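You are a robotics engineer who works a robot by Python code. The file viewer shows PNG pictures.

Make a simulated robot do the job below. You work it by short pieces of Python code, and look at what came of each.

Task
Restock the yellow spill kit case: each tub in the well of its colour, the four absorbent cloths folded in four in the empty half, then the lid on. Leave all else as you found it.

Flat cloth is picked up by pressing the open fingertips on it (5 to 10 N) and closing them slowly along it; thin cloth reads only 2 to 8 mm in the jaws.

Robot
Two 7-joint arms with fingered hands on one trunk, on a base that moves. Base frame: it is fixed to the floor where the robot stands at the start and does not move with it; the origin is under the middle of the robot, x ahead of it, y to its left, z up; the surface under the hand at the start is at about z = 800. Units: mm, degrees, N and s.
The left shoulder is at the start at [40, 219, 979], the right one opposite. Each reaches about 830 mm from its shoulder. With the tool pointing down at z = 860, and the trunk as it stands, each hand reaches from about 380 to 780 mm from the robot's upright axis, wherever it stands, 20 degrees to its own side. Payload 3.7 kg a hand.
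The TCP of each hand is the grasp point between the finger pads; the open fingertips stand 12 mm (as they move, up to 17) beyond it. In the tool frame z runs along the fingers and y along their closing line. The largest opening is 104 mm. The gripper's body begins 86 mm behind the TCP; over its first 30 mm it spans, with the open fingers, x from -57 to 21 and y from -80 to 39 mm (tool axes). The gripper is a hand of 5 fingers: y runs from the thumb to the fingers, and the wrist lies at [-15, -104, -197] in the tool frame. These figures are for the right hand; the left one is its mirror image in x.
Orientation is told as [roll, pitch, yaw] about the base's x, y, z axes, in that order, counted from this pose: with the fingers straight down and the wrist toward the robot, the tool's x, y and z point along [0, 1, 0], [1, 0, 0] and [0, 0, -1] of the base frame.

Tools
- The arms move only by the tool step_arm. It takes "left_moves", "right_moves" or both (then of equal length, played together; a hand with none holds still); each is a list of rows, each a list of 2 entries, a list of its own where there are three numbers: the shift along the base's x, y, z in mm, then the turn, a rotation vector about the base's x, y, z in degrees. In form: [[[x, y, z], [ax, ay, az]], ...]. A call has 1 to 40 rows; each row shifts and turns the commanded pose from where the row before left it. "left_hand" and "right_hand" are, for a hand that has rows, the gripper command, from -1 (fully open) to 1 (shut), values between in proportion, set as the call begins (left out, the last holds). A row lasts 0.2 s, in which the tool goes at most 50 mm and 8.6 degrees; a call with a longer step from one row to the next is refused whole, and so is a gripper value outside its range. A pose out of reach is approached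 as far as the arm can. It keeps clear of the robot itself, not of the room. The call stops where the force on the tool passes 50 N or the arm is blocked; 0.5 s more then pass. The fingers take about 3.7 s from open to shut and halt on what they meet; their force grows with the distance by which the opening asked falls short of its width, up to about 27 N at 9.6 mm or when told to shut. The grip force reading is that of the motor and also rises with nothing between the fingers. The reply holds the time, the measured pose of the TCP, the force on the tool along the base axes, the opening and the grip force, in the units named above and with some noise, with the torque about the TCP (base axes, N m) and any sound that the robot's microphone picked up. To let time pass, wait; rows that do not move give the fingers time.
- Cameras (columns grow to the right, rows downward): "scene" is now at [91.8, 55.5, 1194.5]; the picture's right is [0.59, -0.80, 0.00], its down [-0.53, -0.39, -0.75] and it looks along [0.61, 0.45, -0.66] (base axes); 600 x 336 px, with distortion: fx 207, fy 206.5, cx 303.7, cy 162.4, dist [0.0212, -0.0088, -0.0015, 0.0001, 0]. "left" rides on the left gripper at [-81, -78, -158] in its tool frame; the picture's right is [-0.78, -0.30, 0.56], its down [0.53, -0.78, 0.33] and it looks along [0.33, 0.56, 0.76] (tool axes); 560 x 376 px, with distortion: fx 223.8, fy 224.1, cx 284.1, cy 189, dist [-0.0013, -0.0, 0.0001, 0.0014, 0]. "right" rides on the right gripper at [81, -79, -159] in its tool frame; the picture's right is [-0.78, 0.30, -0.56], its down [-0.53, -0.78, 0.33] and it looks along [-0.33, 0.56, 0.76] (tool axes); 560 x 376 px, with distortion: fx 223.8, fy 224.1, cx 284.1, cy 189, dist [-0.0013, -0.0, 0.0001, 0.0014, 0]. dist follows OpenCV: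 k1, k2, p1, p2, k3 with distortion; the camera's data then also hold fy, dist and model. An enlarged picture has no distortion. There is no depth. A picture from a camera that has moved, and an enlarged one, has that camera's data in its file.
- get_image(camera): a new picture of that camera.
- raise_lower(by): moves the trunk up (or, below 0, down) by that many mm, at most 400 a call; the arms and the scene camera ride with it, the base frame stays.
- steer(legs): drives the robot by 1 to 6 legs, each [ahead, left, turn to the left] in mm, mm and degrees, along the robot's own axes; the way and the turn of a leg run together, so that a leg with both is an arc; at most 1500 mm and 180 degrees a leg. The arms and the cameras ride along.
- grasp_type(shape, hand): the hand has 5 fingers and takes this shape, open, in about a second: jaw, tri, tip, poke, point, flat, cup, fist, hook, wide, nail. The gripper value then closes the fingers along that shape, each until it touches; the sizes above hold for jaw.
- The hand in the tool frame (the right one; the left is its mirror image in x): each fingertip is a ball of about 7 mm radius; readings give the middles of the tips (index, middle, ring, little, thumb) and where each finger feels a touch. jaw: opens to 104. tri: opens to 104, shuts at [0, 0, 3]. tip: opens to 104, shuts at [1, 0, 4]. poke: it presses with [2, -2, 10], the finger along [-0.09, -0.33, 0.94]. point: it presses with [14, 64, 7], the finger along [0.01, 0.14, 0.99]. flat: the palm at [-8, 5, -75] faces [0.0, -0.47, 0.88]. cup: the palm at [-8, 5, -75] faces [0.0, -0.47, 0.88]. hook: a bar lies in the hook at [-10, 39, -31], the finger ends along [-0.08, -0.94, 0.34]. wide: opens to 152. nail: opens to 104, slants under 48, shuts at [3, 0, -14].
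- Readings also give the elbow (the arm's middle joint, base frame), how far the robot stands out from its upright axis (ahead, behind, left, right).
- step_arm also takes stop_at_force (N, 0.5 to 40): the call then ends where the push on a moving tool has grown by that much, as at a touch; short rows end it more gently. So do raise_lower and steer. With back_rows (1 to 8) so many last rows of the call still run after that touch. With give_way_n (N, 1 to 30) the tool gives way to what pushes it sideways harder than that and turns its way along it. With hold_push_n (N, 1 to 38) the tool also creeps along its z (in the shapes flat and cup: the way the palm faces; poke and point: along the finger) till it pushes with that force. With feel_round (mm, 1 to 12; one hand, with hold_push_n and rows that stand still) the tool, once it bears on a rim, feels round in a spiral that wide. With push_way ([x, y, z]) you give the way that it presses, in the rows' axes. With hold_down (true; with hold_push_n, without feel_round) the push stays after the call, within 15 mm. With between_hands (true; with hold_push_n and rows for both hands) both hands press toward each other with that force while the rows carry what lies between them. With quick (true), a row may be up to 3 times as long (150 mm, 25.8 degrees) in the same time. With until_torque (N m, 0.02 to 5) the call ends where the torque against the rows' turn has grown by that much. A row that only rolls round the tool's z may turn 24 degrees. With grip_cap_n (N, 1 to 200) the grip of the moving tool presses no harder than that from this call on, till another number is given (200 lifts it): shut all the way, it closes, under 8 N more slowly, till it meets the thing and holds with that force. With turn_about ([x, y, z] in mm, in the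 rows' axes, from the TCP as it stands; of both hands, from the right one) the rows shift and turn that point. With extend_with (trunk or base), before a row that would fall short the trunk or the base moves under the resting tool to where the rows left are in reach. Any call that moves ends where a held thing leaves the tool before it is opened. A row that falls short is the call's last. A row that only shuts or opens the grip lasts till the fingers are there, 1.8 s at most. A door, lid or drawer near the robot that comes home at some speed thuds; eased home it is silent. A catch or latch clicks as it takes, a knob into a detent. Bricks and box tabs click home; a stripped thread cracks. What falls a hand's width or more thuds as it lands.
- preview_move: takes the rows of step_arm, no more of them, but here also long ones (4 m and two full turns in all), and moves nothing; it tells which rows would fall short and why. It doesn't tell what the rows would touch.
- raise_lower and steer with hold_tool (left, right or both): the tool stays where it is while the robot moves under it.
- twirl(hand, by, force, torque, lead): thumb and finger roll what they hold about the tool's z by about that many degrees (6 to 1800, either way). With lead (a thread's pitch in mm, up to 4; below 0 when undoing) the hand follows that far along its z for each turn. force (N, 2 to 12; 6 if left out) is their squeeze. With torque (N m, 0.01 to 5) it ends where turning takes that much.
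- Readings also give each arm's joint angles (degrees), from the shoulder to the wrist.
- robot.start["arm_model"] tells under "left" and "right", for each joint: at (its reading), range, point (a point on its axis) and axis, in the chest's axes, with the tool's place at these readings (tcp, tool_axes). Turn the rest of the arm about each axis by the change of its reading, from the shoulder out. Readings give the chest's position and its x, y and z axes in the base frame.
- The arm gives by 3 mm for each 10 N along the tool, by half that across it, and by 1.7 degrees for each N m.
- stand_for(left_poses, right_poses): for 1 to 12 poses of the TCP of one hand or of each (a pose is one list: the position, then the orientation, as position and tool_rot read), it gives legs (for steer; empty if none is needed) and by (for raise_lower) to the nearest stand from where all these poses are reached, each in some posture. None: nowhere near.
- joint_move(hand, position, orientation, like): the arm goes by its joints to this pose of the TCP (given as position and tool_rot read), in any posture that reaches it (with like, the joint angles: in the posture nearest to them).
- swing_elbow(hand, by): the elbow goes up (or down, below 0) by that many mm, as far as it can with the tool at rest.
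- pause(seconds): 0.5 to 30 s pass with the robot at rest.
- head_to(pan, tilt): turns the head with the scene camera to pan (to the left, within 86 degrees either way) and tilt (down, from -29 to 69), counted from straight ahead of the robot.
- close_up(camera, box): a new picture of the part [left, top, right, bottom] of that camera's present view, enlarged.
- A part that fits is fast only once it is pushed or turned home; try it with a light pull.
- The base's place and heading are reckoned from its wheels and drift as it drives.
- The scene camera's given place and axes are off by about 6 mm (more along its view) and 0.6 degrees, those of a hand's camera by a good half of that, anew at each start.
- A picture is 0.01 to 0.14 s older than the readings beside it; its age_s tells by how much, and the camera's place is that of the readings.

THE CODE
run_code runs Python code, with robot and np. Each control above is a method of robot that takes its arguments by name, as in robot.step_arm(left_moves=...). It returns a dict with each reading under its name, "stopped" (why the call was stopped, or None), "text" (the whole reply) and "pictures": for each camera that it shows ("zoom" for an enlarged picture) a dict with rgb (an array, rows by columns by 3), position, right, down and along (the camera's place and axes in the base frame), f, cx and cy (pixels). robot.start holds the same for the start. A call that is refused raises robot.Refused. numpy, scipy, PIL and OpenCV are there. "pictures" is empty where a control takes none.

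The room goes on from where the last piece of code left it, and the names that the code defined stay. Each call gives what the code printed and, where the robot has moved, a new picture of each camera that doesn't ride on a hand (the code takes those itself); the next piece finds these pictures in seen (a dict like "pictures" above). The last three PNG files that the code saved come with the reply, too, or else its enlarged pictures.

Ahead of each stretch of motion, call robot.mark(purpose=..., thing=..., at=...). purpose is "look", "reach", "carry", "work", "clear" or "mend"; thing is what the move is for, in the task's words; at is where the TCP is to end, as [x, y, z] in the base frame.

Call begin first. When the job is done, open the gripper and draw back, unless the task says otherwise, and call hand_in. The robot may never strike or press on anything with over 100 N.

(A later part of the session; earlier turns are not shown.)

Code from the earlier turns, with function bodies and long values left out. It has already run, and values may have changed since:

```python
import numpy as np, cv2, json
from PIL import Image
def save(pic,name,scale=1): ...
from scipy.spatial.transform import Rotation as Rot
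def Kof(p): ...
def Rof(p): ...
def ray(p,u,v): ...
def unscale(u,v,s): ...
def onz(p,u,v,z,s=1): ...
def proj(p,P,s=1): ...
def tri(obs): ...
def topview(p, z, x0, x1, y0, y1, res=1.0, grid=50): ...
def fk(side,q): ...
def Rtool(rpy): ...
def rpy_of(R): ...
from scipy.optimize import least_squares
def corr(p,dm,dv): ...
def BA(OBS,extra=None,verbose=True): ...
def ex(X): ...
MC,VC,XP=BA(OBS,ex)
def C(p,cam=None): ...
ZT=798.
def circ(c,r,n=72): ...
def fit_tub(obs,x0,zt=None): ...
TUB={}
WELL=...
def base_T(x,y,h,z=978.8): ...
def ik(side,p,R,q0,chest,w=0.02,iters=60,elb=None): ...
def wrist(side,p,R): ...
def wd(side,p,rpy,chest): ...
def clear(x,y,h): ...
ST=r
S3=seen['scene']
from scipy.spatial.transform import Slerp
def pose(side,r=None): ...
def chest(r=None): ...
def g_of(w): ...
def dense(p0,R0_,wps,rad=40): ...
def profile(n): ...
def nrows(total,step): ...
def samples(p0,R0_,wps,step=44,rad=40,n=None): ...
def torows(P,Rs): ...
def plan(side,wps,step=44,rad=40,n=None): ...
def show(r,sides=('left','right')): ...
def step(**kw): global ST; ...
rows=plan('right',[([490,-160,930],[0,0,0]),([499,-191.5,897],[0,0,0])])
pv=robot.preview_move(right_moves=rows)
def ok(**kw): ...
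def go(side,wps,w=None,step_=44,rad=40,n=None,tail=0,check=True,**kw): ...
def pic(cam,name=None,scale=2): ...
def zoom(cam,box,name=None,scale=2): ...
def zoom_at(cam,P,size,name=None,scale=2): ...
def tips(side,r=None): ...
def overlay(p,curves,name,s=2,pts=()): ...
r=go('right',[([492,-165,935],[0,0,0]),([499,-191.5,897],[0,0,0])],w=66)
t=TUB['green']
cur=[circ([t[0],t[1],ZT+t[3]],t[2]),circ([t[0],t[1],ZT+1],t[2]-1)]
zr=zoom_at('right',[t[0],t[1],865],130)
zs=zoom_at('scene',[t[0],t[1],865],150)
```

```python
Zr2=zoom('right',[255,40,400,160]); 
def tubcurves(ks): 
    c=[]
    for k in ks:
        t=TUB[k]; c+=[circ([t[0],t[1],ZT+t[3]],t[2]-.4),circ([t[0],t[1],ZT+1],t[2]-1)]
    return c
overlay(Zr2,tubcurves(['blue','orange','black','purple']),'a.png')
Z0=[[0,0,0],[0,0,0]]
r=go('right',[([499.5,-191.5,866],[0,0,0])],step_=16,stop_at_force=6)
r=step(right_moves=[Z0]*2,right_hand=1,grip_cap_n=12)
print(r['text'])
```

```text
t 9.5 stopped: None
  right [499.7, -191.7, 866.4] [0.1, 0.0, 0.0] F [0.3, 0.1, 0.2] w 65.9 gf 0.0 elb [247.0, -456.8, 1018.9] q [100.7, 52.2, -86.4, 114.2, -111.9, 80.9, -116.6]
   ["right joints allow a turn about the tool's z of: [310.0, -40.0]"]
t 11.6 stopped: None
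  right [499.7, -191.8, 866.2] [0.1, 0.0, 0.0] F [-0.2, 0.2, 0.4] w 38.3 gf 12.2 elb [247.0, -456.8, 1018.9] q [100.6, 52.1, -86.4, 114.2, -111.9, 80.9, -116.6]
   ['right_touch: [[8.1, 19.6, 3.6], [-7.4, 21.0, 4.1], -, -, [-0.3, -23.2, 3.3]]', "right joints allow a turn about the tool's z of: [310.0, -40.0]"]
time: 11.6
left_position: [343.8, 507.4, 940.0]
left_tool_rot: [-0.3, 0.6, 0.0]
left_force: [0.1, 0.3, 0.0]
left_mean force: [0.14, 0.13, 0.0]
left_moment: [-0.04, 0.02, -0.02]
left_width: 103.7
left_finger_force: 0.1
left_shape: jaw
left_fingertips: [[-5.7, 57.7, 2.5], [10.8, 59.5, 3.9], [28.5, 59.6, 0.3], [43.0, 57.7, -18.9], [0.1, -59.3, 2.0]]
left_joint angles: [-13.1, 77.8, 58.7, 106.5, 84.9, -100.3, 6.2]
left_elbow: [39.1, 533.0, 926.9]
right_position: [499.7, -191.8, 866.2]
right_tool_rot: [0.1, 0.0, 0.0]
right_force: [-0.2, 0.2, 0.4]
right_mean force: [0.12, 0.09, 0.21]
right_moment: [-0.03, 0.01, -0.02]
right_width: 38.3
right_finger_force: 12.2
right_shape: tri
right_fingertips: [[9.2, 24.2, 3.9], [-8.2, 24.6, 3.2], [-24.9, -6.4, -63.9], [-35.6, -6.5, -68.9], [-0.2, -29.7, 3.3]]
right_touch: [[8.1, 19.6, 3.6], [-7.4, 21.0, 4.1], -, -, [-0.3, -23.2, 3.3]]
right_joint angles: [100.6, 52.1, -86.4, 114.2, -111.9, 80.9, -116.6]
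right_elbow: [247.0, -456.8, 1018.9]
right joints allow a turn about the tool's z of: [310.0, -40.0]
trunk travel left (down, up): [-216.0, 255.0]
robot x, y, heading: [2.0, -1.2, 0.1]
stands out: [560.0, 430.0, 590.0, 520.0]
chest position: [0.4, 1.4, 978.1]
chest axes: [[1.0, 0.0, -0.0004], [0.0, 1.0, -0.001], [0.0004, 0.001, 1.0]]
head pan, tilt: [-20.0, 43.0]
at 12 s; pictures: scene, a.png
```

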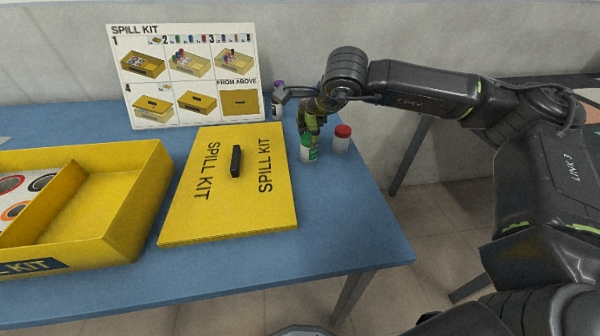

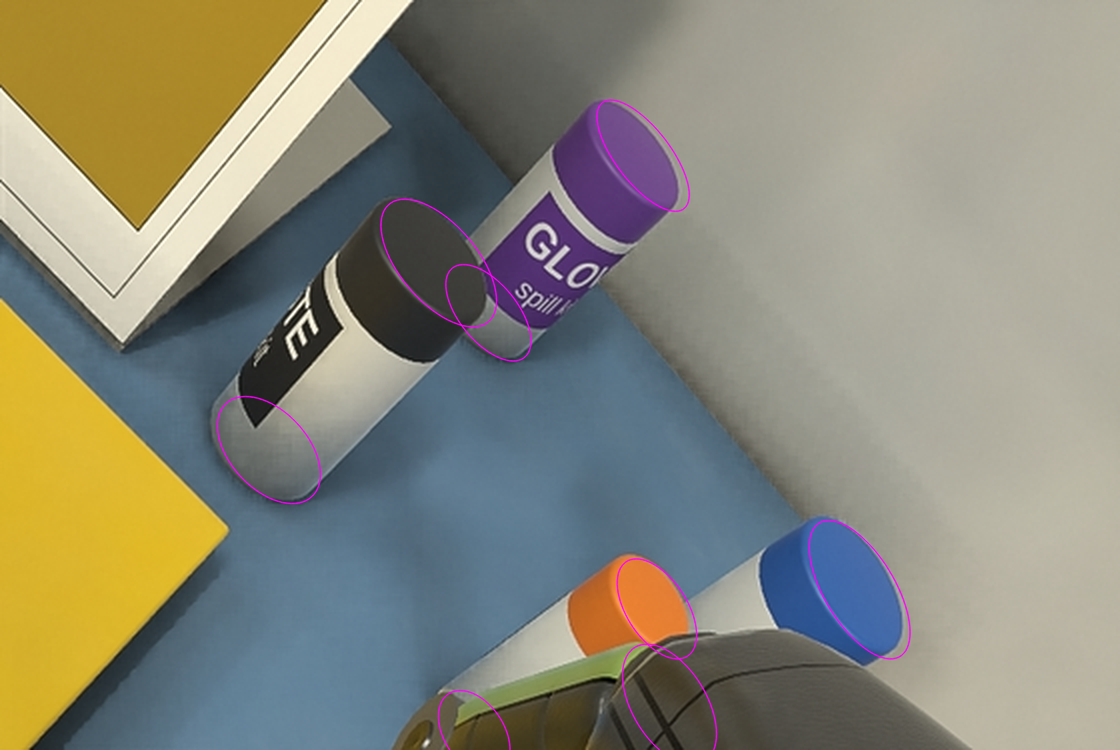

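```python
robot.mark(purpose="carry",thing="green tub",at=[450,512,869])
r=go('right',[([499.5,-191.5,905],[0,0,0])],step_=22)
r=robot.raise_lower(by=85); ST=r; show(r); print(r['stands out'],r['chest position'])
r=robot.steer(legs=[[58,122,30]]); ST=r; show(r); print(r['robot x, y, heading'],r['stands out'],r['chest position'])
r=robot.head_to(pan=2,tilt=48); ST=r
S4=pic('scene','a.png'); R3=pic('right','b.png')
```

```text
t 12.5 stopped: None
  right [499.8, -190.9, 905.1] [0.1, 0.0, 0.0] F [-0.2, 0.4, -0.7] w 37.8 gf 11.8 elb [249.1, -452.0, 1034.1] q [104.4, 50.8, -83.8, 111.6, -107.4, 84.5, -119.0]
   ['right_touch: [[8.0, 19.3, 4.6], [-7.7, 21.6, 4.6], -, -, [-0.2, -24.2, 3.7]]', "right joints allow a turn about the tool's z of: [150.0, -40.0]"]
t 14.2 stopped: None
  left [344.7, 508.0, 1023.4] [-0.3, 0.6, 0.0] F [0.1, 0.1, -0.1] w 103.7 gf 0.1 elb [38.0, 533.1, 1012.0] q [-13.3, 77.6, 58.7, 106.5, 84.7, -100.1, 6.1]
  right [500.4, -190.9, 988.7] [0.1, 0.1, 0.0] F [-0.5, 0.0, -0.3] w 37.8 gf 11.8 elb [248.8, -453.0, 1119.0] q [104.0, 50.8, -83.7, 111.7, -107.6, 84.5, -119.0]
   ['right_touch: [[7.3, 19.7, 4.2], [-6.5, 21.1, 4.7], -, -, [-0.4, -24.0, 3.3]]']
[560.0, 400.0, 590.0, 520.0] [0.9, 1.2, 1063.7]
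t 16.4 stopped: None
  left [77.1, 743.7, 1024.5] [-0.3, 0.6, 29.2] F [0.1, 0.2, -0.2] w 103.7 gf 0.1 elb [-202.0, 616.0, 1012.0] q [-13.2, 77.7, 58.8, 106.5, 84.8, -100.3, 6.2]
  right [554.0, 209.5, 989.8] [-0.2, 0.2, 29.2] F [0.1, 0.2, -0.5] w 37.5 gf 12.4 elb [463.0, -141.0, 1119.0] q [104.2, 50.7, -83.7, 111.7, -107.5, 84.9, -119.1]
   ['right_touch: [[8.7, 20.0, 4.0], [-6.5, 20.9, 4.3], -, -, [1.3, -23.6, 3.4]]']
[25.0, 135.5, 29.1] [560.0, 400.0, 590.0, 520.0] [24.5, 133.7, 1063.3]
at 18 s; pictures: scene, a.png, b.png
```

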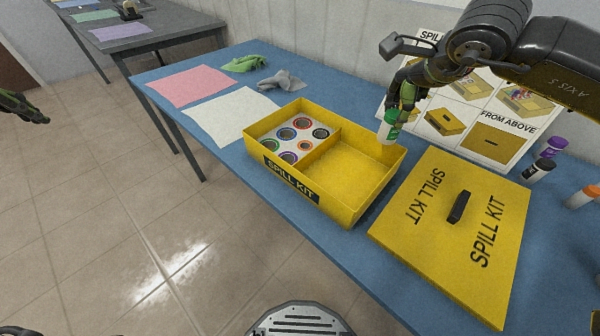

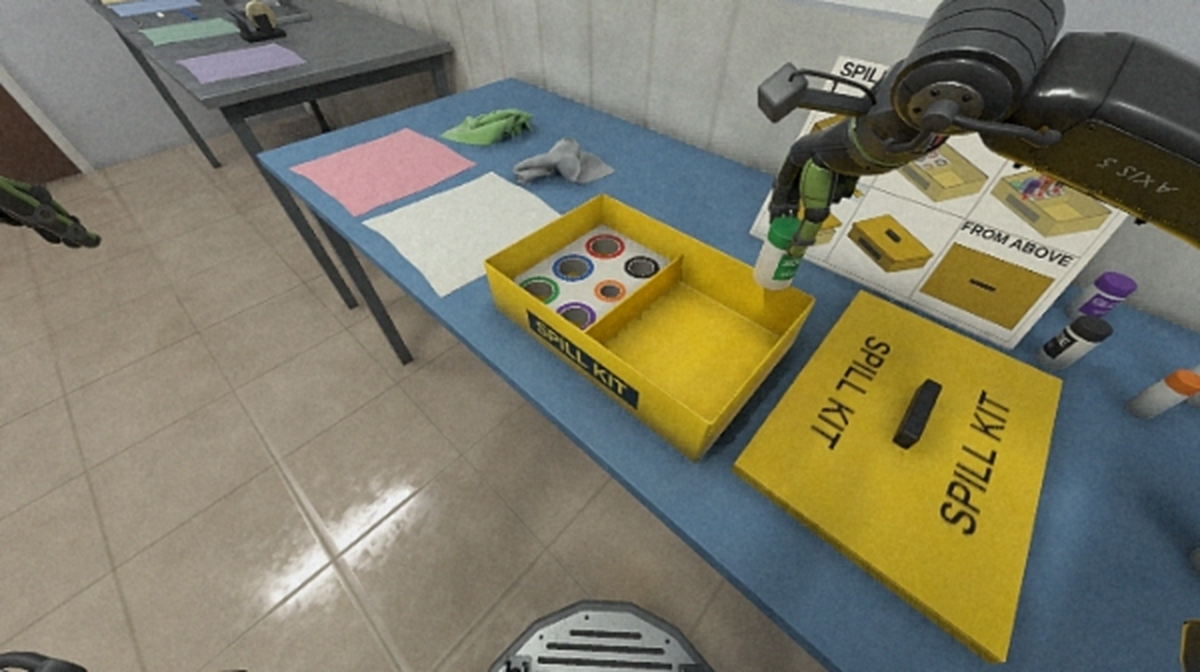

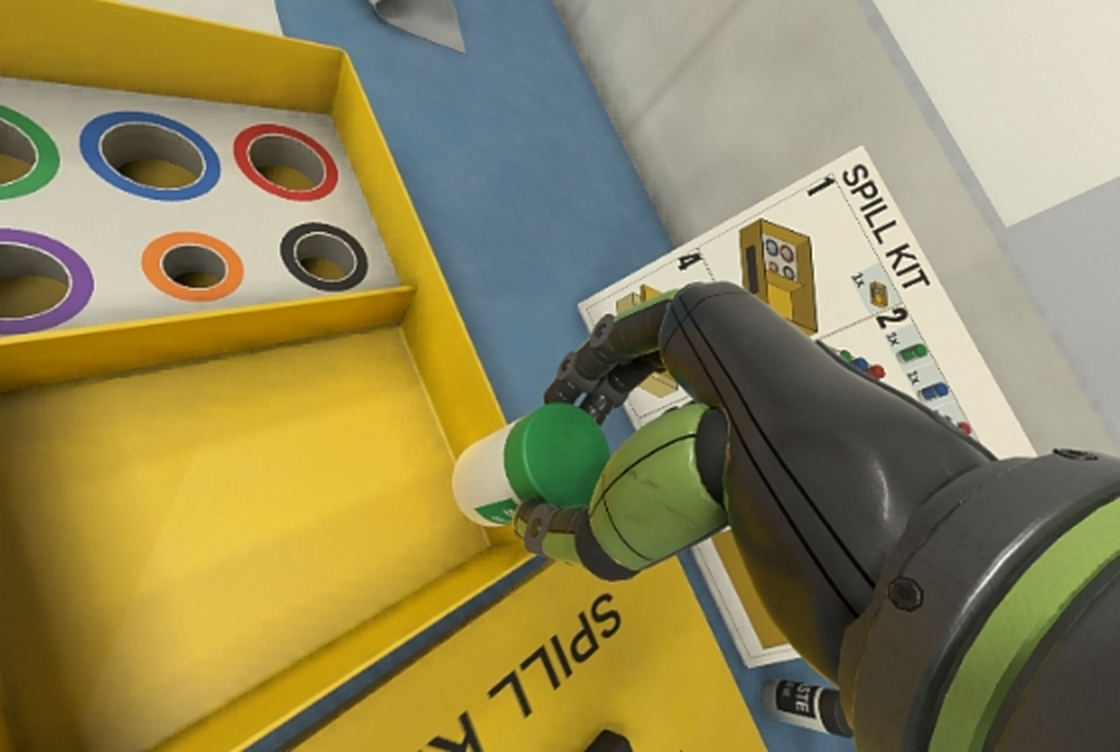

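```python
RW={'red':24,'blue':24,'green':24,'black':19.2,'orange':15,'purple':21.2}
ZW=833.
def wellcurves(ks=None):
    c=[]
    for k in ks or WELL: c+=[circ([*WELL[k],ZW],RW[k]),circ([*WELL[k],ZW],RW[k]+9)]
    return c
rim=np.array([XP[k] for k in ('rimFR','rimFL','rimBL','rimBR')])
Zs4=zoom('scene',[235,88,420,235]); overlay(Zs4,wellcurves()+[rim],'a.png')
Zr3=zoom('right',[0,10,260,185]); overlay(Zr3,wellcurves()+[rim],'b.png')
def held_curves(side,k,top,axis=(0,0,1)):
    p,R=pose(side); t=TUB[k]; ax=np.array(axis,float); ax/=np.linalg.norm(ax)
    e1=np.cross(ax,[0,1,0]); e1/=np.linalg.norm(e1); e2=np.cross(ax,e1); a=np.linspace(0,2*np.pi,120,endpoint=False)[:,None]
    out=[]
    for d,r_ in ((0.5,t[2]-.5),(15.5,t[2]),(t[3]-1.5,t[2]-1.0)):
        c=np.array(top)+ax*d+r_*(np.cos(a)*e1+np.sin(a)*e2); out.append(p+c@R.T)
    return out
hc=held_curves('right','green',[0.3,-0.5,-6])
zr=zoom_at('right',pose('right')[0]-[0,0,25],110); A=overlay(zr,hc,'c.png')
zs=zoom_at('scene',pose('right')[0]-[0,0,25],130); B=overlay(zs,hc,'c.png')
save(np.vstack([A[:,:1120],B[:,40:1160]]),'c.png')
```

```text
at 18 s; pictures: a.png, b.png, c.png
```

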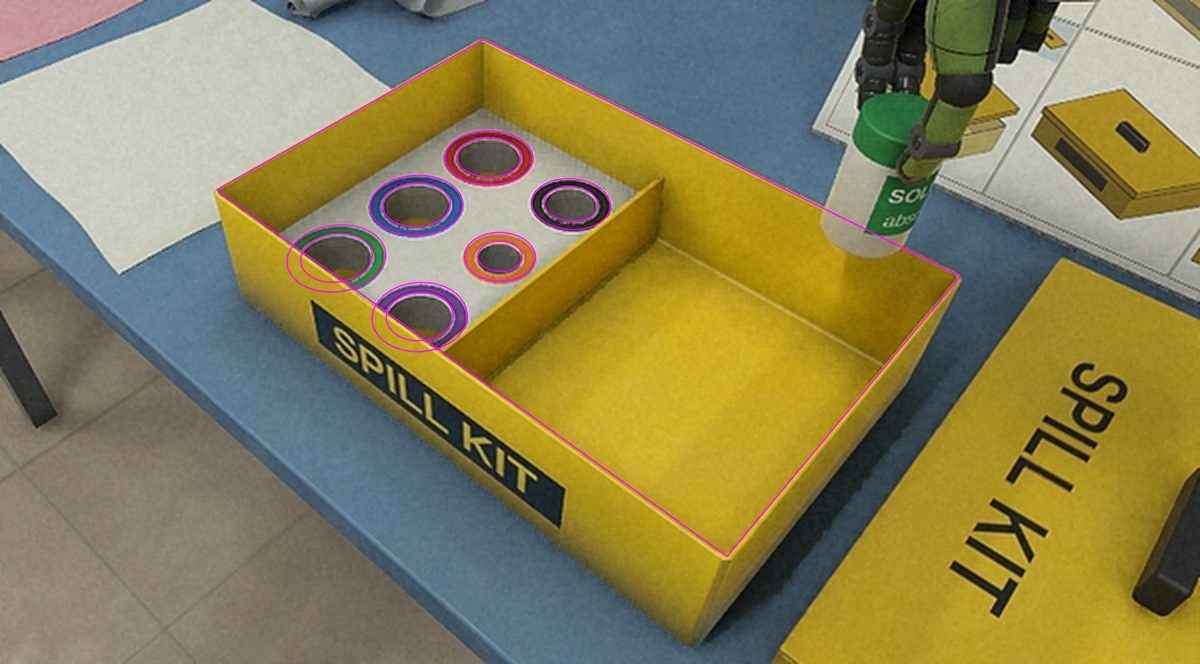

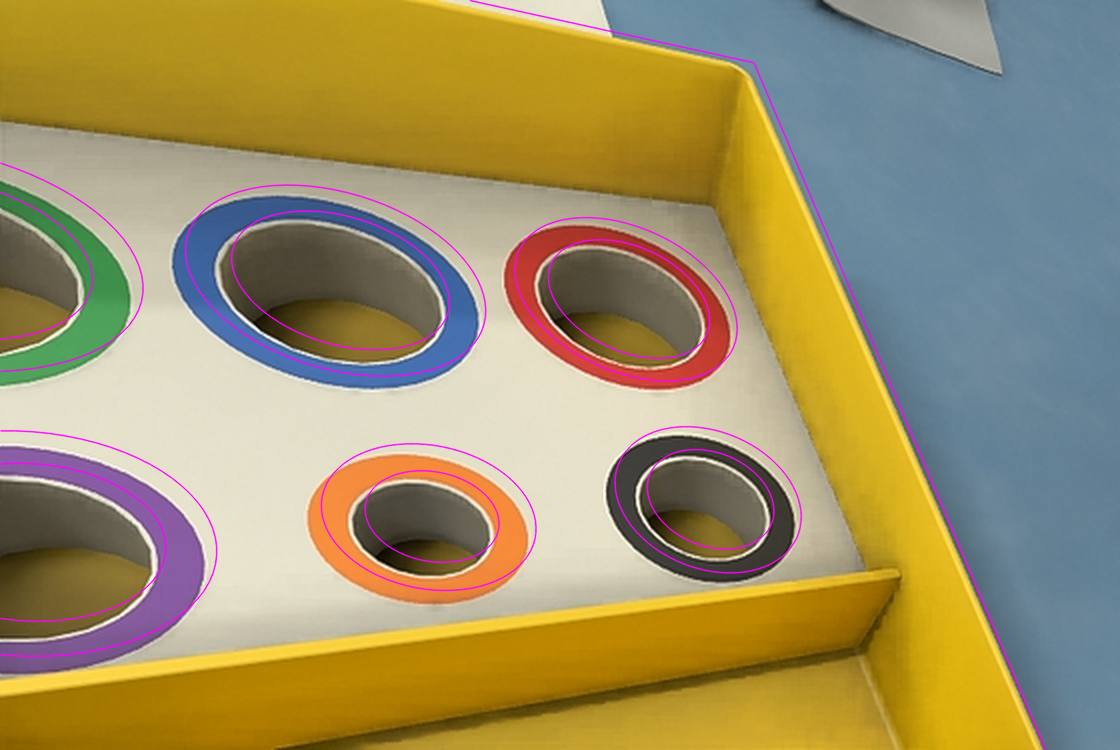

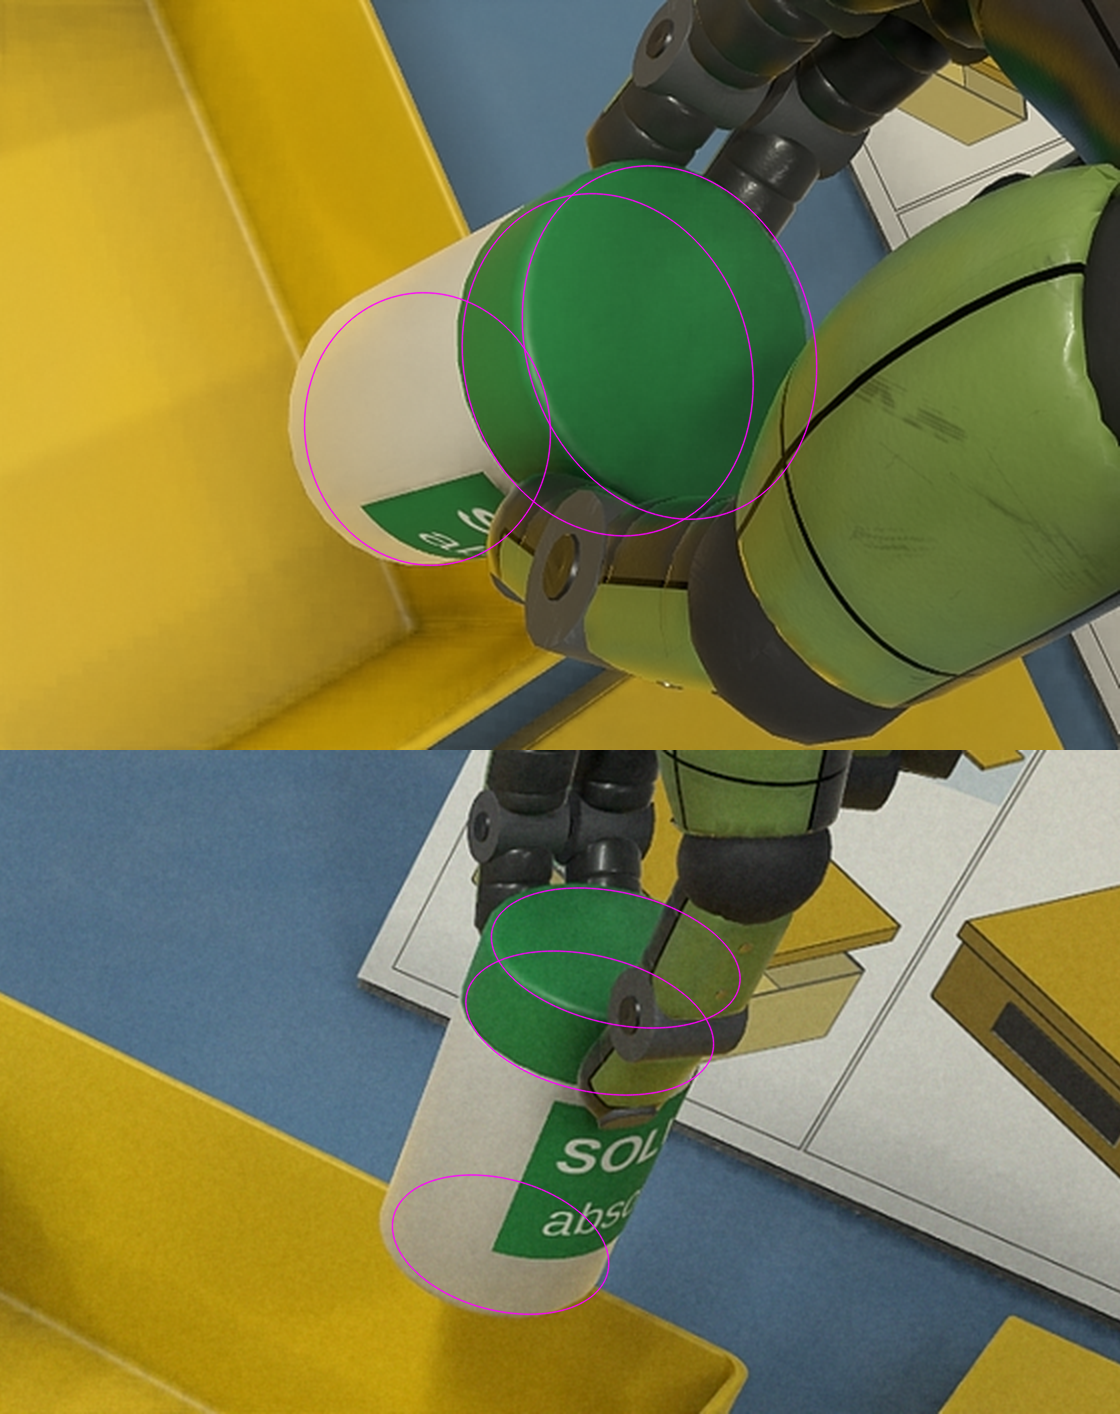

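```python
r=go('right',[([452,510,985],[0,0,30]),([449.5,511.3,914],[0,0,30])],rad=30)
p,R=pose('right')
hc=held_curves('right','green',[0.8,0.3,-6])
zr=zoom_at('right',[*WELL['green'],850],170); overlay(zr,hc+wellcurves(),'a.png')
zs=zoom_at('scene',[*WELL['green'],855],170); overlay(zs,hc+wellcurves(),'b.png')
zl=pic('left','c.png')
```

```text
t 21.0 stopped: None
  right [449.6, 510.7, 913.4] [0.0, -0.1, 30.1] F [0.3, -0.4, -0.5] w 37.8 gf 11.8 elb [416.0, 152.8, 1107.1] q [98.0, -4.7, -91.9, 69.7, -117.6, 80.3, -103.5]
   ['right_touch: [[7.1, 19.8, 4.3], [-7.0, 21.2, 4.0], -, -, [0.4, -24.3, 2.8]]', "right joints allow a turn about the tool's z of: [40.0, -50.0]"]
at 21 s; pictures: scene, a.png, b.png, c.png
```

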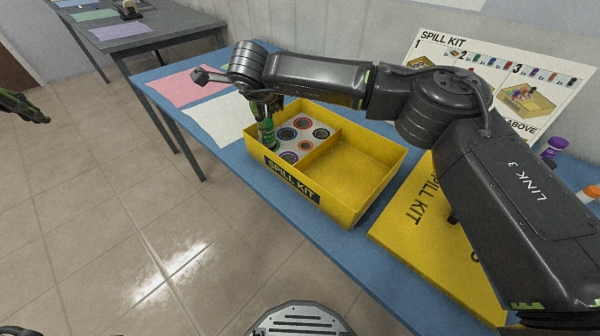

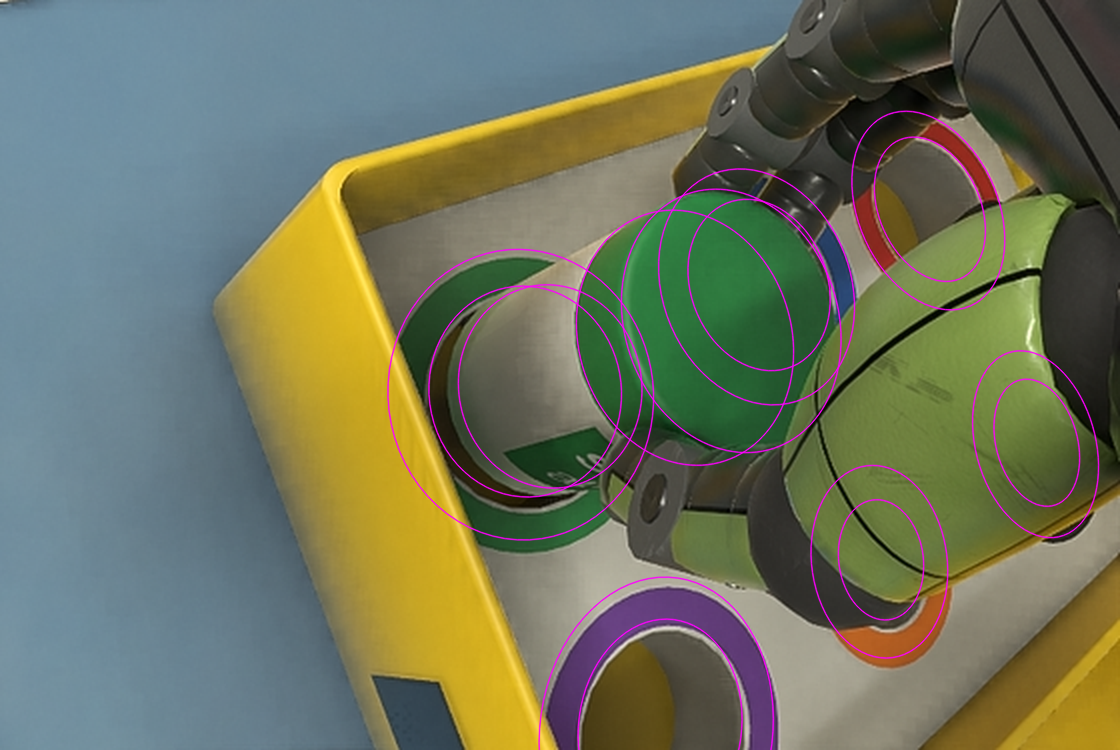

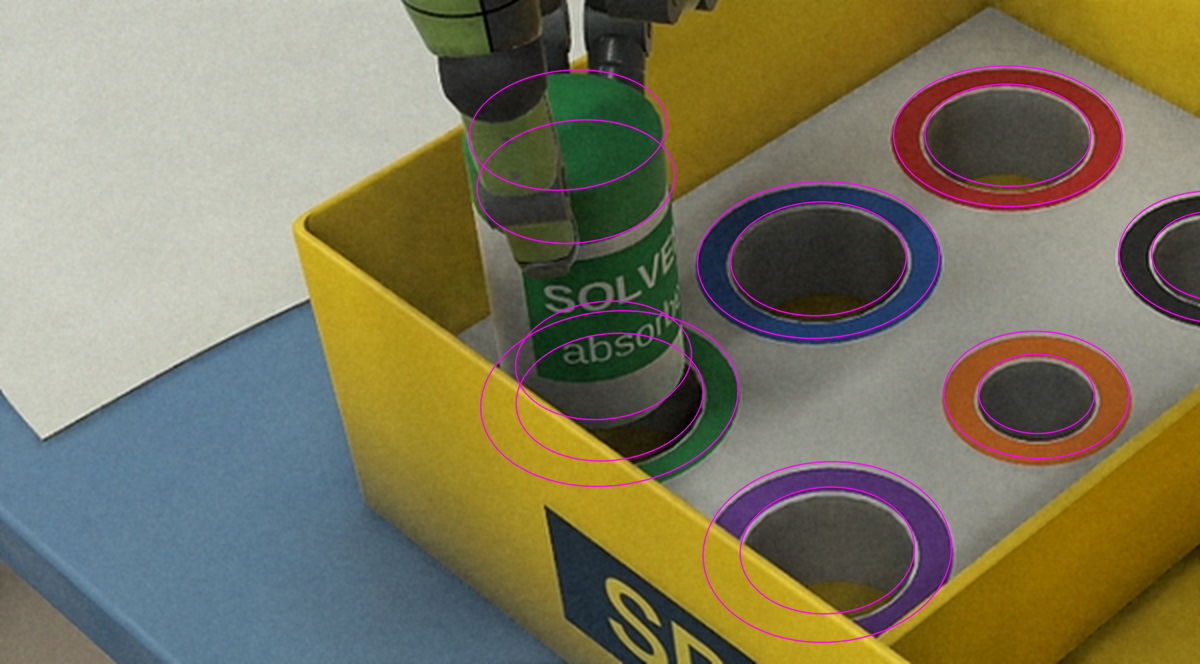

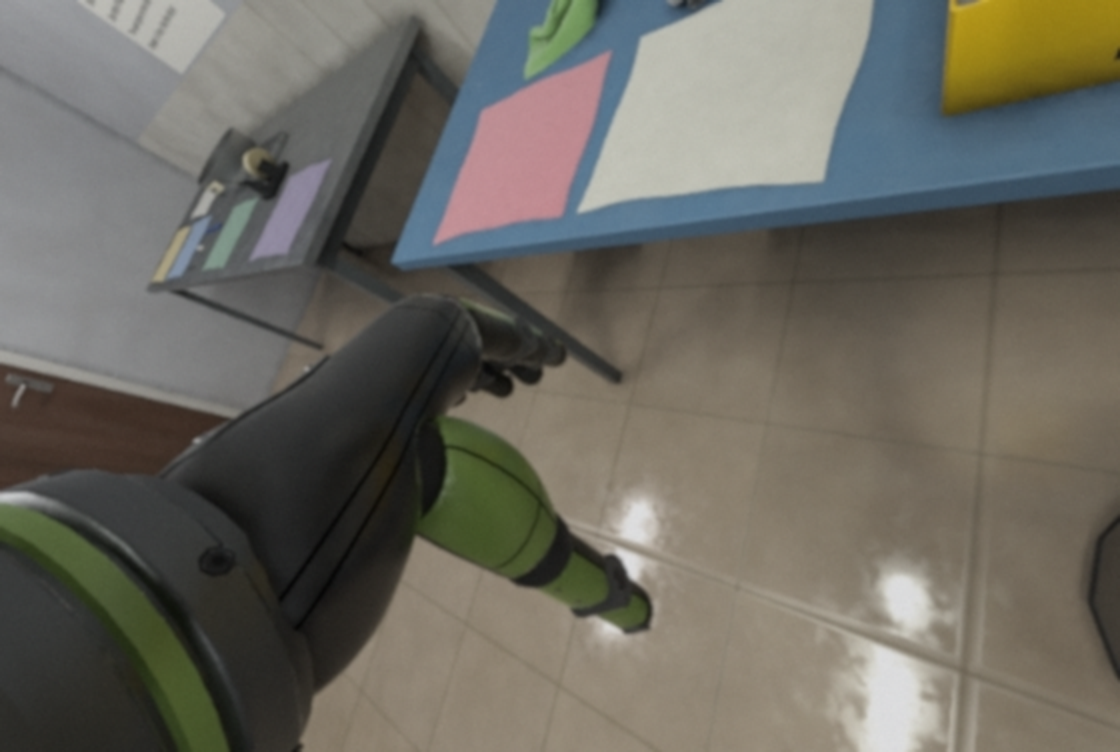

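```python
def fit_circle(p,pts,r_,z,c0,s=2):
    q=C(p); P=np.array([onz(q,u,v,z,s)[:2] for u,v in pts])
    sol=least_squares(lambda c:np.linalg.norm(P-c,axis=1)-r_,np.array(c0[:2],float)); return sol.x,np.round(sol.fun,1)
def rel_offset(k,obs,zb,rb):
    # obs: (pic, ring pts or centre, tub pts); returns shift to apply to hand
    rows=[];rhs=[]
    for p,rp,tp in obs:
        if len(rp)>2 or np.ndim(rp)==2: cw,e1=fit_circle(p,rp,RW[k]+9,ZW,WELL[k])
        else: cw,e1=np.array(rp),0
        ct,e2=fit_circle(p,tp,rb,zb,WELL[k])
        o=C(p)['position']; sl=(ct-o[:2])/(zb-o[2])
        print(p['cam'],'well',cw,e1,'tub',ct,e2,'d',cw-ct,'slope',np.round(sl,2))
        rows+=[[1,0,sl[0]],[0,1,sl[1]]]; rhs+=list(cw-ct)
    rows.append([0,0,0.3]); rhs.append(0)
    x=np.linalg.lstsq(np.array(rows),np.array(rhs),rcond=None)[0]; print('shift xy, dz',x); return x
x=rel_offset('green',[(zr,[(398,340),(450,277),(520,257),(480,543),(525,553),(590,535)],[(447,385),(455,345),(460,440),(500,485),(540,495)]),
 (zs,[(739,393),(700,462),(660,480),(715,345)],[(686,365),(670,398),(620,424),(590,428)])],913.4-66.5,22.6)
save(zr,'a.png',2); save(zs,'b.png',2)
```

```text
right well [449.  510.4] [ 0.2  0.4  0.4 -0.2  0.3  0.8] tub [447.3 511.8] [-0.   0.1 -0.2  0.2 -0.1] d [ 1.7 -1.4] slope [-0.5  0.1]
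scene well [449.2 510.8] [-0.1  0.4 -0.3 -0. ] tub [446.4 511.2] [-0.1  0.1 -0.  -0. ] d [ 2.8 -0.4] slope [-0.8 -0.8]
shift xy, dz [ 1.5 -1.3 -1.2]
at 21 s; pictures: a.png, b.png
```

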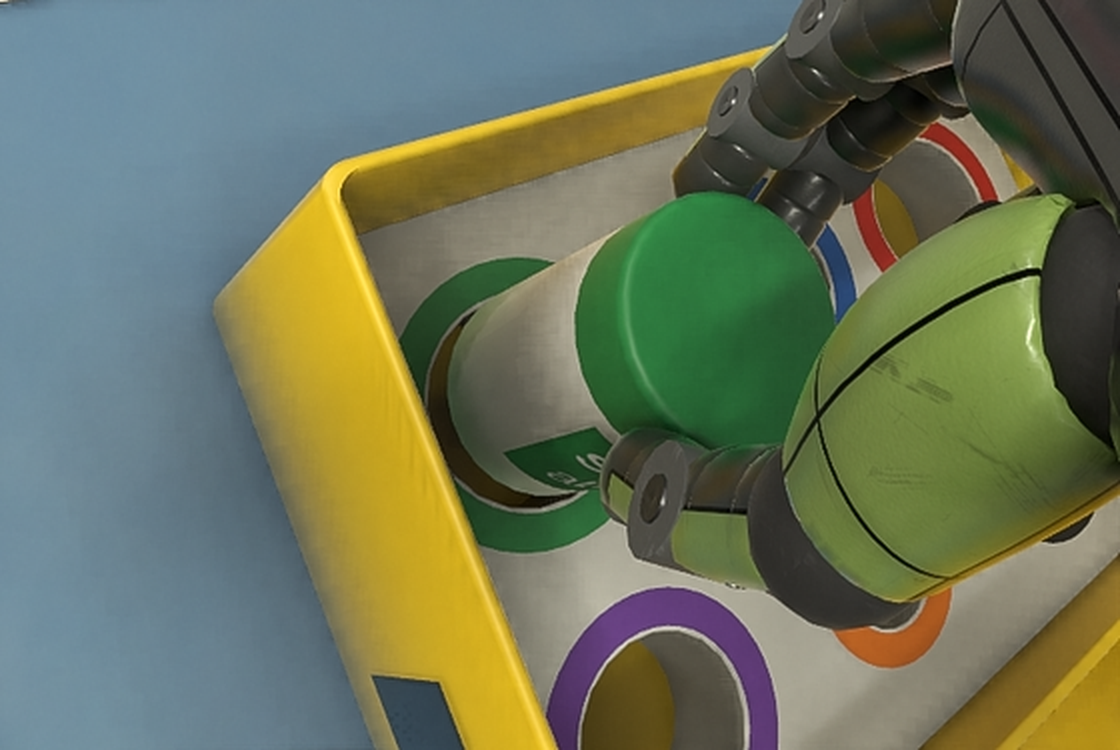

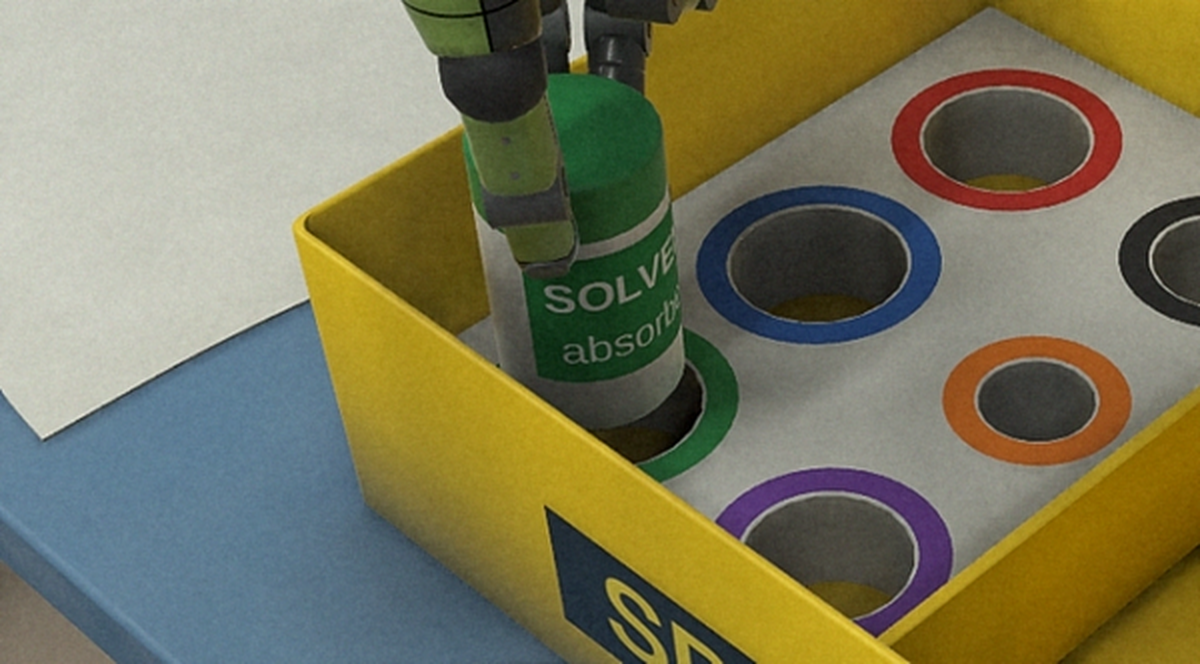

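```python
def rows_d(ds): return [[[float(v) for v in d],[0,0,0]] for d in ds]
r=step(right_moves=rows_d([[1.5,-1.3,-5],[0,0,-5]]+[[0,0,-5]]*8),stop_at_force=4)
zr=zoom_at('right',[*WELL['green'],860],170,'a.png')
zs=zoom_at('scene',[*WELL['green'],860],170,'b.png')
```

```text
t 23.7 stopped: stopped in row 10 (right hand): the force on the tool changed by as much as was asked; the commanded pose now lies on the row's line, as far along as the tool got
  right [451.2, 509.2, 870.3] [-0.1, -0.1, 30.1] F [0.0, 0.6, 0.6] w 38.6 gf 12.2 elb [419.0, 152.0, 1085.9] q [94.3, -4.4, -95.1, 70.6, -120.6, 77.2, -100.9]
   ['right_touch: [[7.2, 20.0, 3.9], [-6.7, 21.0, 4.6], -, -, [0.0, -24.3, 3.6]]', "right joints allow a turn about the tool's z of: [40.0, -50.0]", "stopped in row 10 (right hand): the force on the tool changed by as much as was asked; the commanded pose now lies on the row's line, as far along as the tool got"]
at 24 s; pictures: scene, a.png, b.png
```

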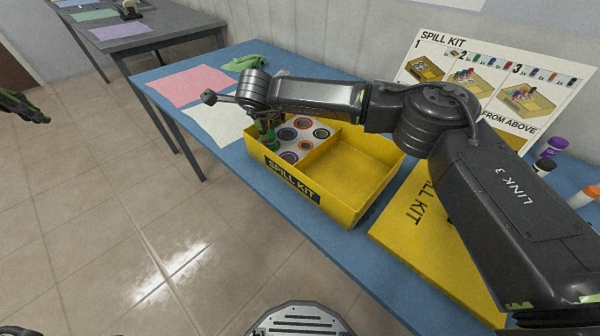

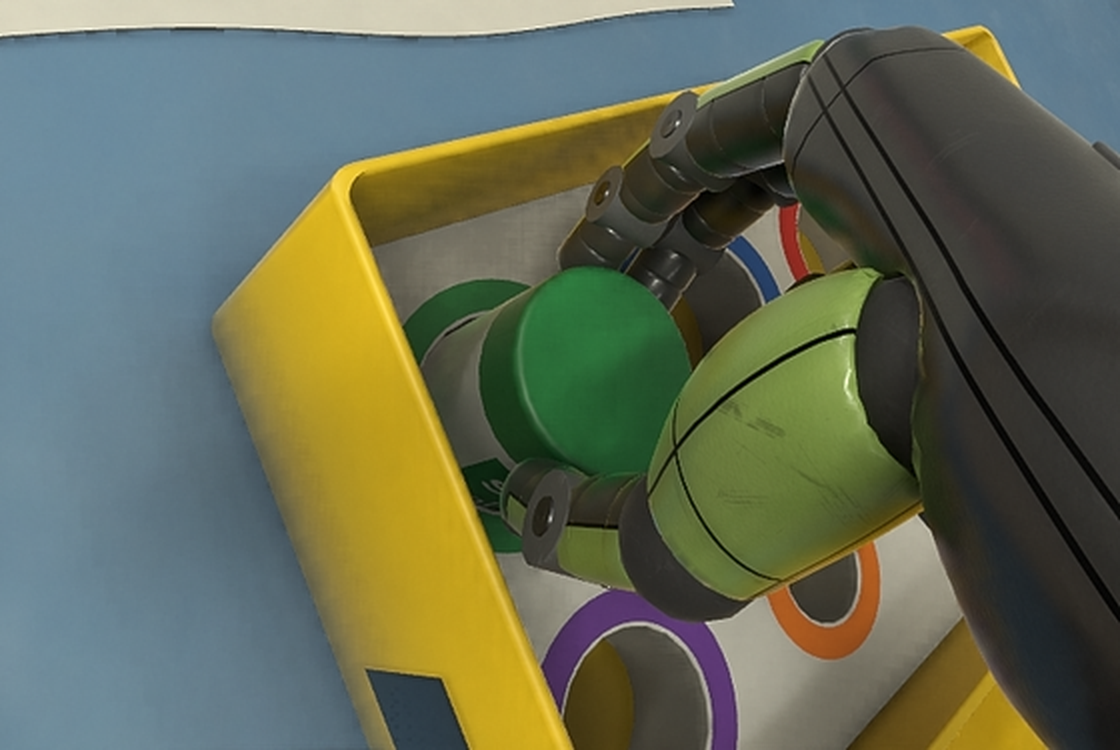

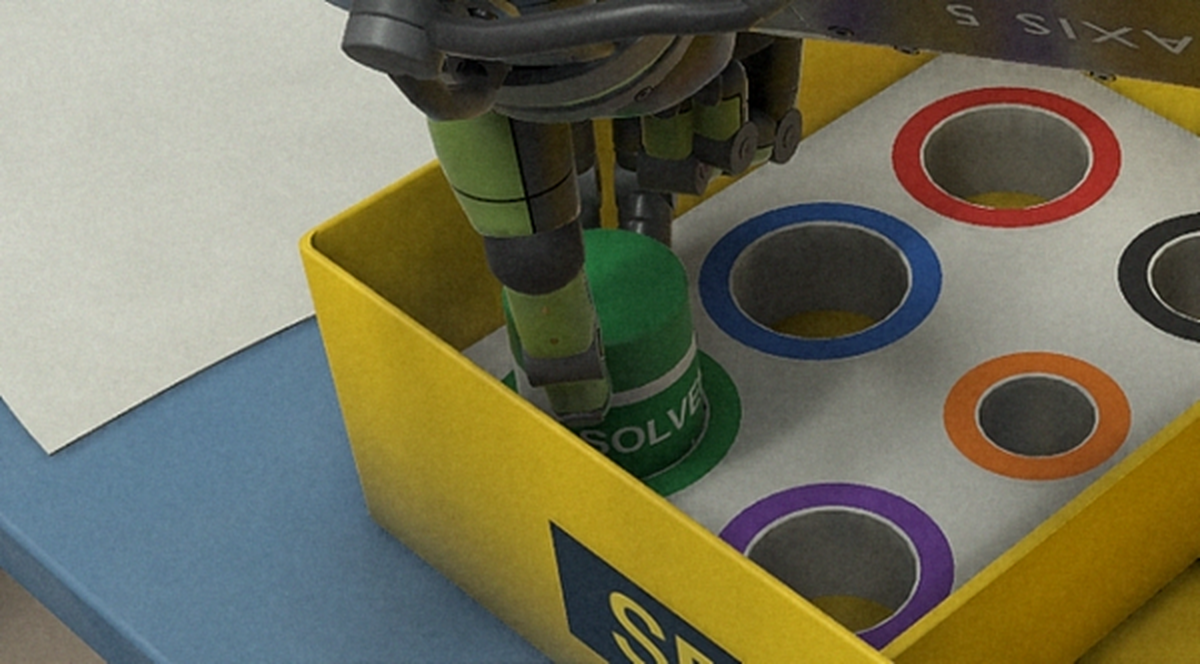

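```python
robot.mark(purpose="clear",thing="green tub",at=[451,509,930])
r=step(right_moves=[Z0],right_hand=g_of(48))
print(r['right_fingertips'])
robot.mark(purpose="reach",thing="blue tub",at=[772,-323,866])
p,R=pose('right')
wps=[([p[0],p[1],935],[0,0,30]),([730,-270,940],[0,0,-15]),([771,-322.5,897],[0,0,-20])]
rows=plan('right',wps,rad=30); print(len(rows),ok(right_moves=rows))
print(wd('right',[771,-322.5,866],[0,0,-20],chest()),wd('right',[874,-212,866],[0,0,-10],chest()))
```

```text
t 25.0 stopped: None
  right [451.2, 509.0, 870.0] [0.0, -0.1, 30.1] F [0.0, 0.3, 0.1] w 48.1 gf 0.0 elb [419.0, 152.0, 1085.9] q [94.2, -4.4, -95.1, 70.6, -120.7, 77.2, -100.8]
   ["right joints allow a turn about the tool's z of: [40.0, -50.0]"]
[[8.7, 31.0, 3.8], [-9.8, 30.5, 4.4], [-25.4, -5.4, -59.0], [-37.4, -6.5, -65.4], [0.5, -31.7, 2.7]]
24 True
565.2855582244114 625.1758453079113
at 25 s; pictures: scene
```

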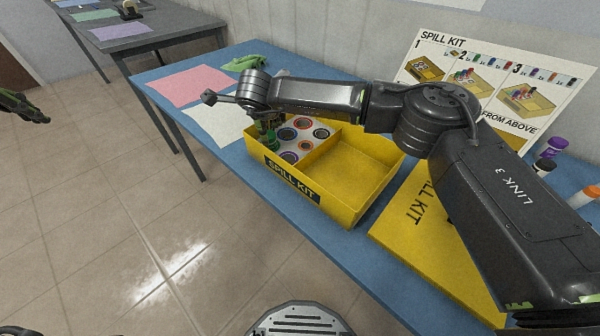

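```python
def lift_out(z=912):
    p,R=pose('right'); return go('right',[([p[0],p[1],z],None)],step_=25)
def hover_tub(k,yaw,w,via=None,pitch=0,dz=31,off=(-1.5,0.5)):
    t=TUB[k]; zg=ZT+t[3]-6; tgt=np.array([t[0]+off[0],t[1]+off[1],zg+dz]); p,R=pose('right')
    robot.mark(purpose="reach",thing=k+" tub",at=[float(tgt[0]),float(tgt[1]),float(zg)])
    d=(tgt-p)[:2]; d/=np.linalg.norm(d); y0=rpy_of(R)[2]
    wps=[([p[0]+30*d[0],p[1]+30*d[1],938],[0,0,y0])]+(via or [])+[([tgt[0]-35*d[0],tgt[1]-35*d[1],935],[0,pitch,yaw]),(tgt,[0,pitch,yaw])]
    go('right',wps,w=w,rad=30)
    zr=zoom_at('right',[t[0],t[1],860],130); overlay(zr,tubcurves([k]),'a.png',pts=tips('right')[[0,1,4]])
    return zr
lift_out()
zr=hover_tub('blue',-20,64)
```

```text
t 25.9 stopped: None
  right [450.8, 508.7, 912.0] [-0.1, -0.1, 30.1] F [0.2, 0.2, 0.3] w 48.1 gf 0.1 elb [417.0, 151.1, 1107.9] q [98.1, -4.3, -92.4, 70.1, -117.3, 79.9, -103.3]
   ["right joints allow a turn about the tool's z of: [40.0, -50.0]"]
t 31.6 stopped: None
  right [771.3, -322.0, 897.2] [0.0, -0.1, -20.4] F [0.0, 0.1, -0.1] w 61.8 gf 0.0 elb [376.0, -279.1, 1072.8] q [97.6, 81.5, -92.6, 52.3, -106.1, 59.9, -156.5]
   ["right joints allow a turn about the tool's z of: [60.0, -10.0]"]
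at 32 s; pictures: scene, a.png
```

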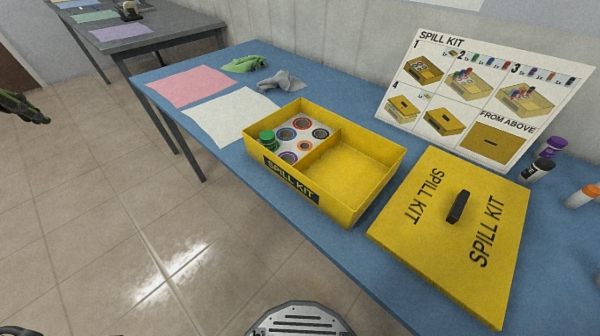

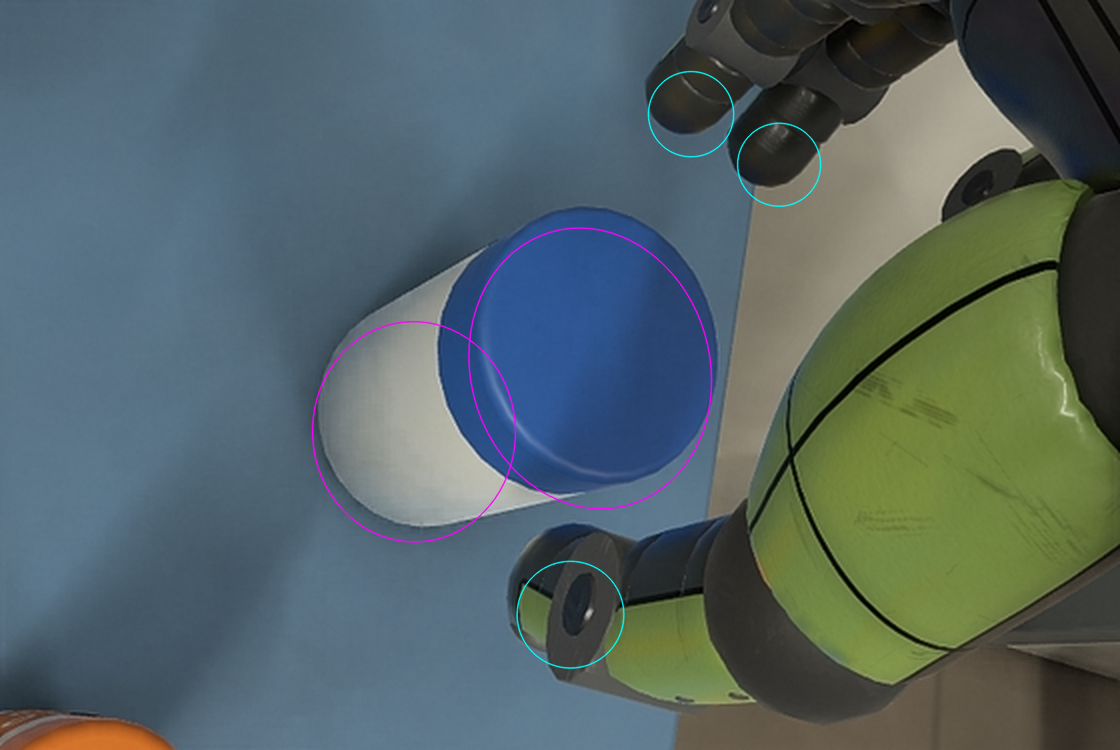

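```python
def locate(k,zr,top,bot):
    t=TUB[k]; a,e1=fit_circle(zr,top,t[2]-0.2,ZT+t[3]-1,t); b,e2=fit_circle(zr,bot,t[2]-0.7,ZT+1.5,t)
    print('top',a,e1,'bot',b,e2); return (a+b)/2
def grab(k,c,cap=12):
    t=TUB[k]; p,R=pose('right'); zg=ZT+t[3]-6
    go('right',[([c[0],c[1],zg+16],None),([c[0],c[1],zg],None)],step_=16,rad=5,stop_at_force=6)
    if ST['stopped']: raise RuntimeError('touch')
    return step(right_moves=[Z0]*1,right_hand=1,grip_cap_n=cap)
def carry(k,yaw,off,pitch=0,via=None):
    t=TUB[k]; p,R=pose('right'); o=rpy_of(R); zs_=ZW+13+t[3]-6
    tgt=np.array([WELL[k][0]+off[0],WELL[k][1]+off[1],zs_])
    robot.mark(purpose="carry",thing=k+" tub",at=[float(tgt[0]),float(tgt[1]),float(zs_-43)])
    wps=[([p[0],p[1],985],[0,pitch,o[2]])]+(via or [])+[([tgt[0],tgt[1],985],[0,pitch,yaw]),(tgt,[0,pitch,yaw])]
    go('right',wps,rad=25)
    zr=zoom_at('right',[*WELL[k],850],170,'a.png'); zs=zoom_at('scene',[*WELL[k],855],170,'b.png'); return zr,zs
c=locate('blue',zr,[(590,207),(718,350),(660,232),(705,420)],[(318,410),(430,525),(350,490)])
r=grab('blue',c)
```

```text
top [ 777.3 -325.3] [-0.2 -0.1  0.2 -0. ] bot [ 776.5 -324.3] [ 0.2  0.2 -0.3]
t 33.3 stopped: None
  right [776.9, -324.0, 865.5] [0.0, -0.1, -20.4] F [0.0, 0.2, -0.1] w 61.8 gf 0.0 elb [381.1, -274.0, 1067.0] q [92.6, 80.3, -93.9, 49.7, -102.8, 54.5, -156.5]
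   ["right joints allow a turn about the tool's z of: [60.0, 0.0]"]
t 35.0 stopped: None
  right [777.0, -324.1, 865.8] [0.0, -0.1, -20.3] F [0.3, 0.6, 0.3] w 38.3 gf 11.9 elb [381.1, -274.0, 1067.0] q [92.7, 80.3, -93.9, 49.8, -102.8, 54.5, -156.5]
   ['right_touch: [[6.3, 19.8, 3.9], [-7.1, 23.0, 3.9], -, -, [-0.7, -24.0, 3.0]]', "right joints allow a turn about the tool's z of: [60.0, 0.0]"]
at 35 s; pictures: scene
```

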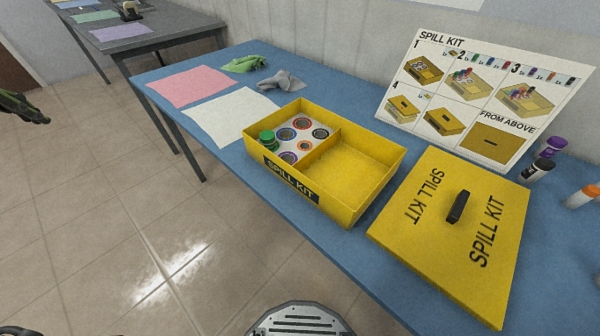

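```python
zr,zs=carry('blue',22,(0.7,-3.0))
```

```text
t 41.4 stopped: None
  right [525.8, 494.3, 913.4] [0.5, 0.1, 22.1] F [0.1, 0.2, -0.8] w 38.3 gf 12.1 elb [423.1, 143.0, 1108.0] q [98.1, -2.7, -94.1, 59.7, -115.6, 77.4, -106.7]
   ['right_touch: [[7.2, 19.6, 4.7], [-7.5, 21.2, 4.1], -, -, [0.0, -24.0, 2.7]]', "right joints allow a turn about the tool's z of: [30.0, -50.0]"]
at 41 s; pictures: scene, a.png, b.png
```

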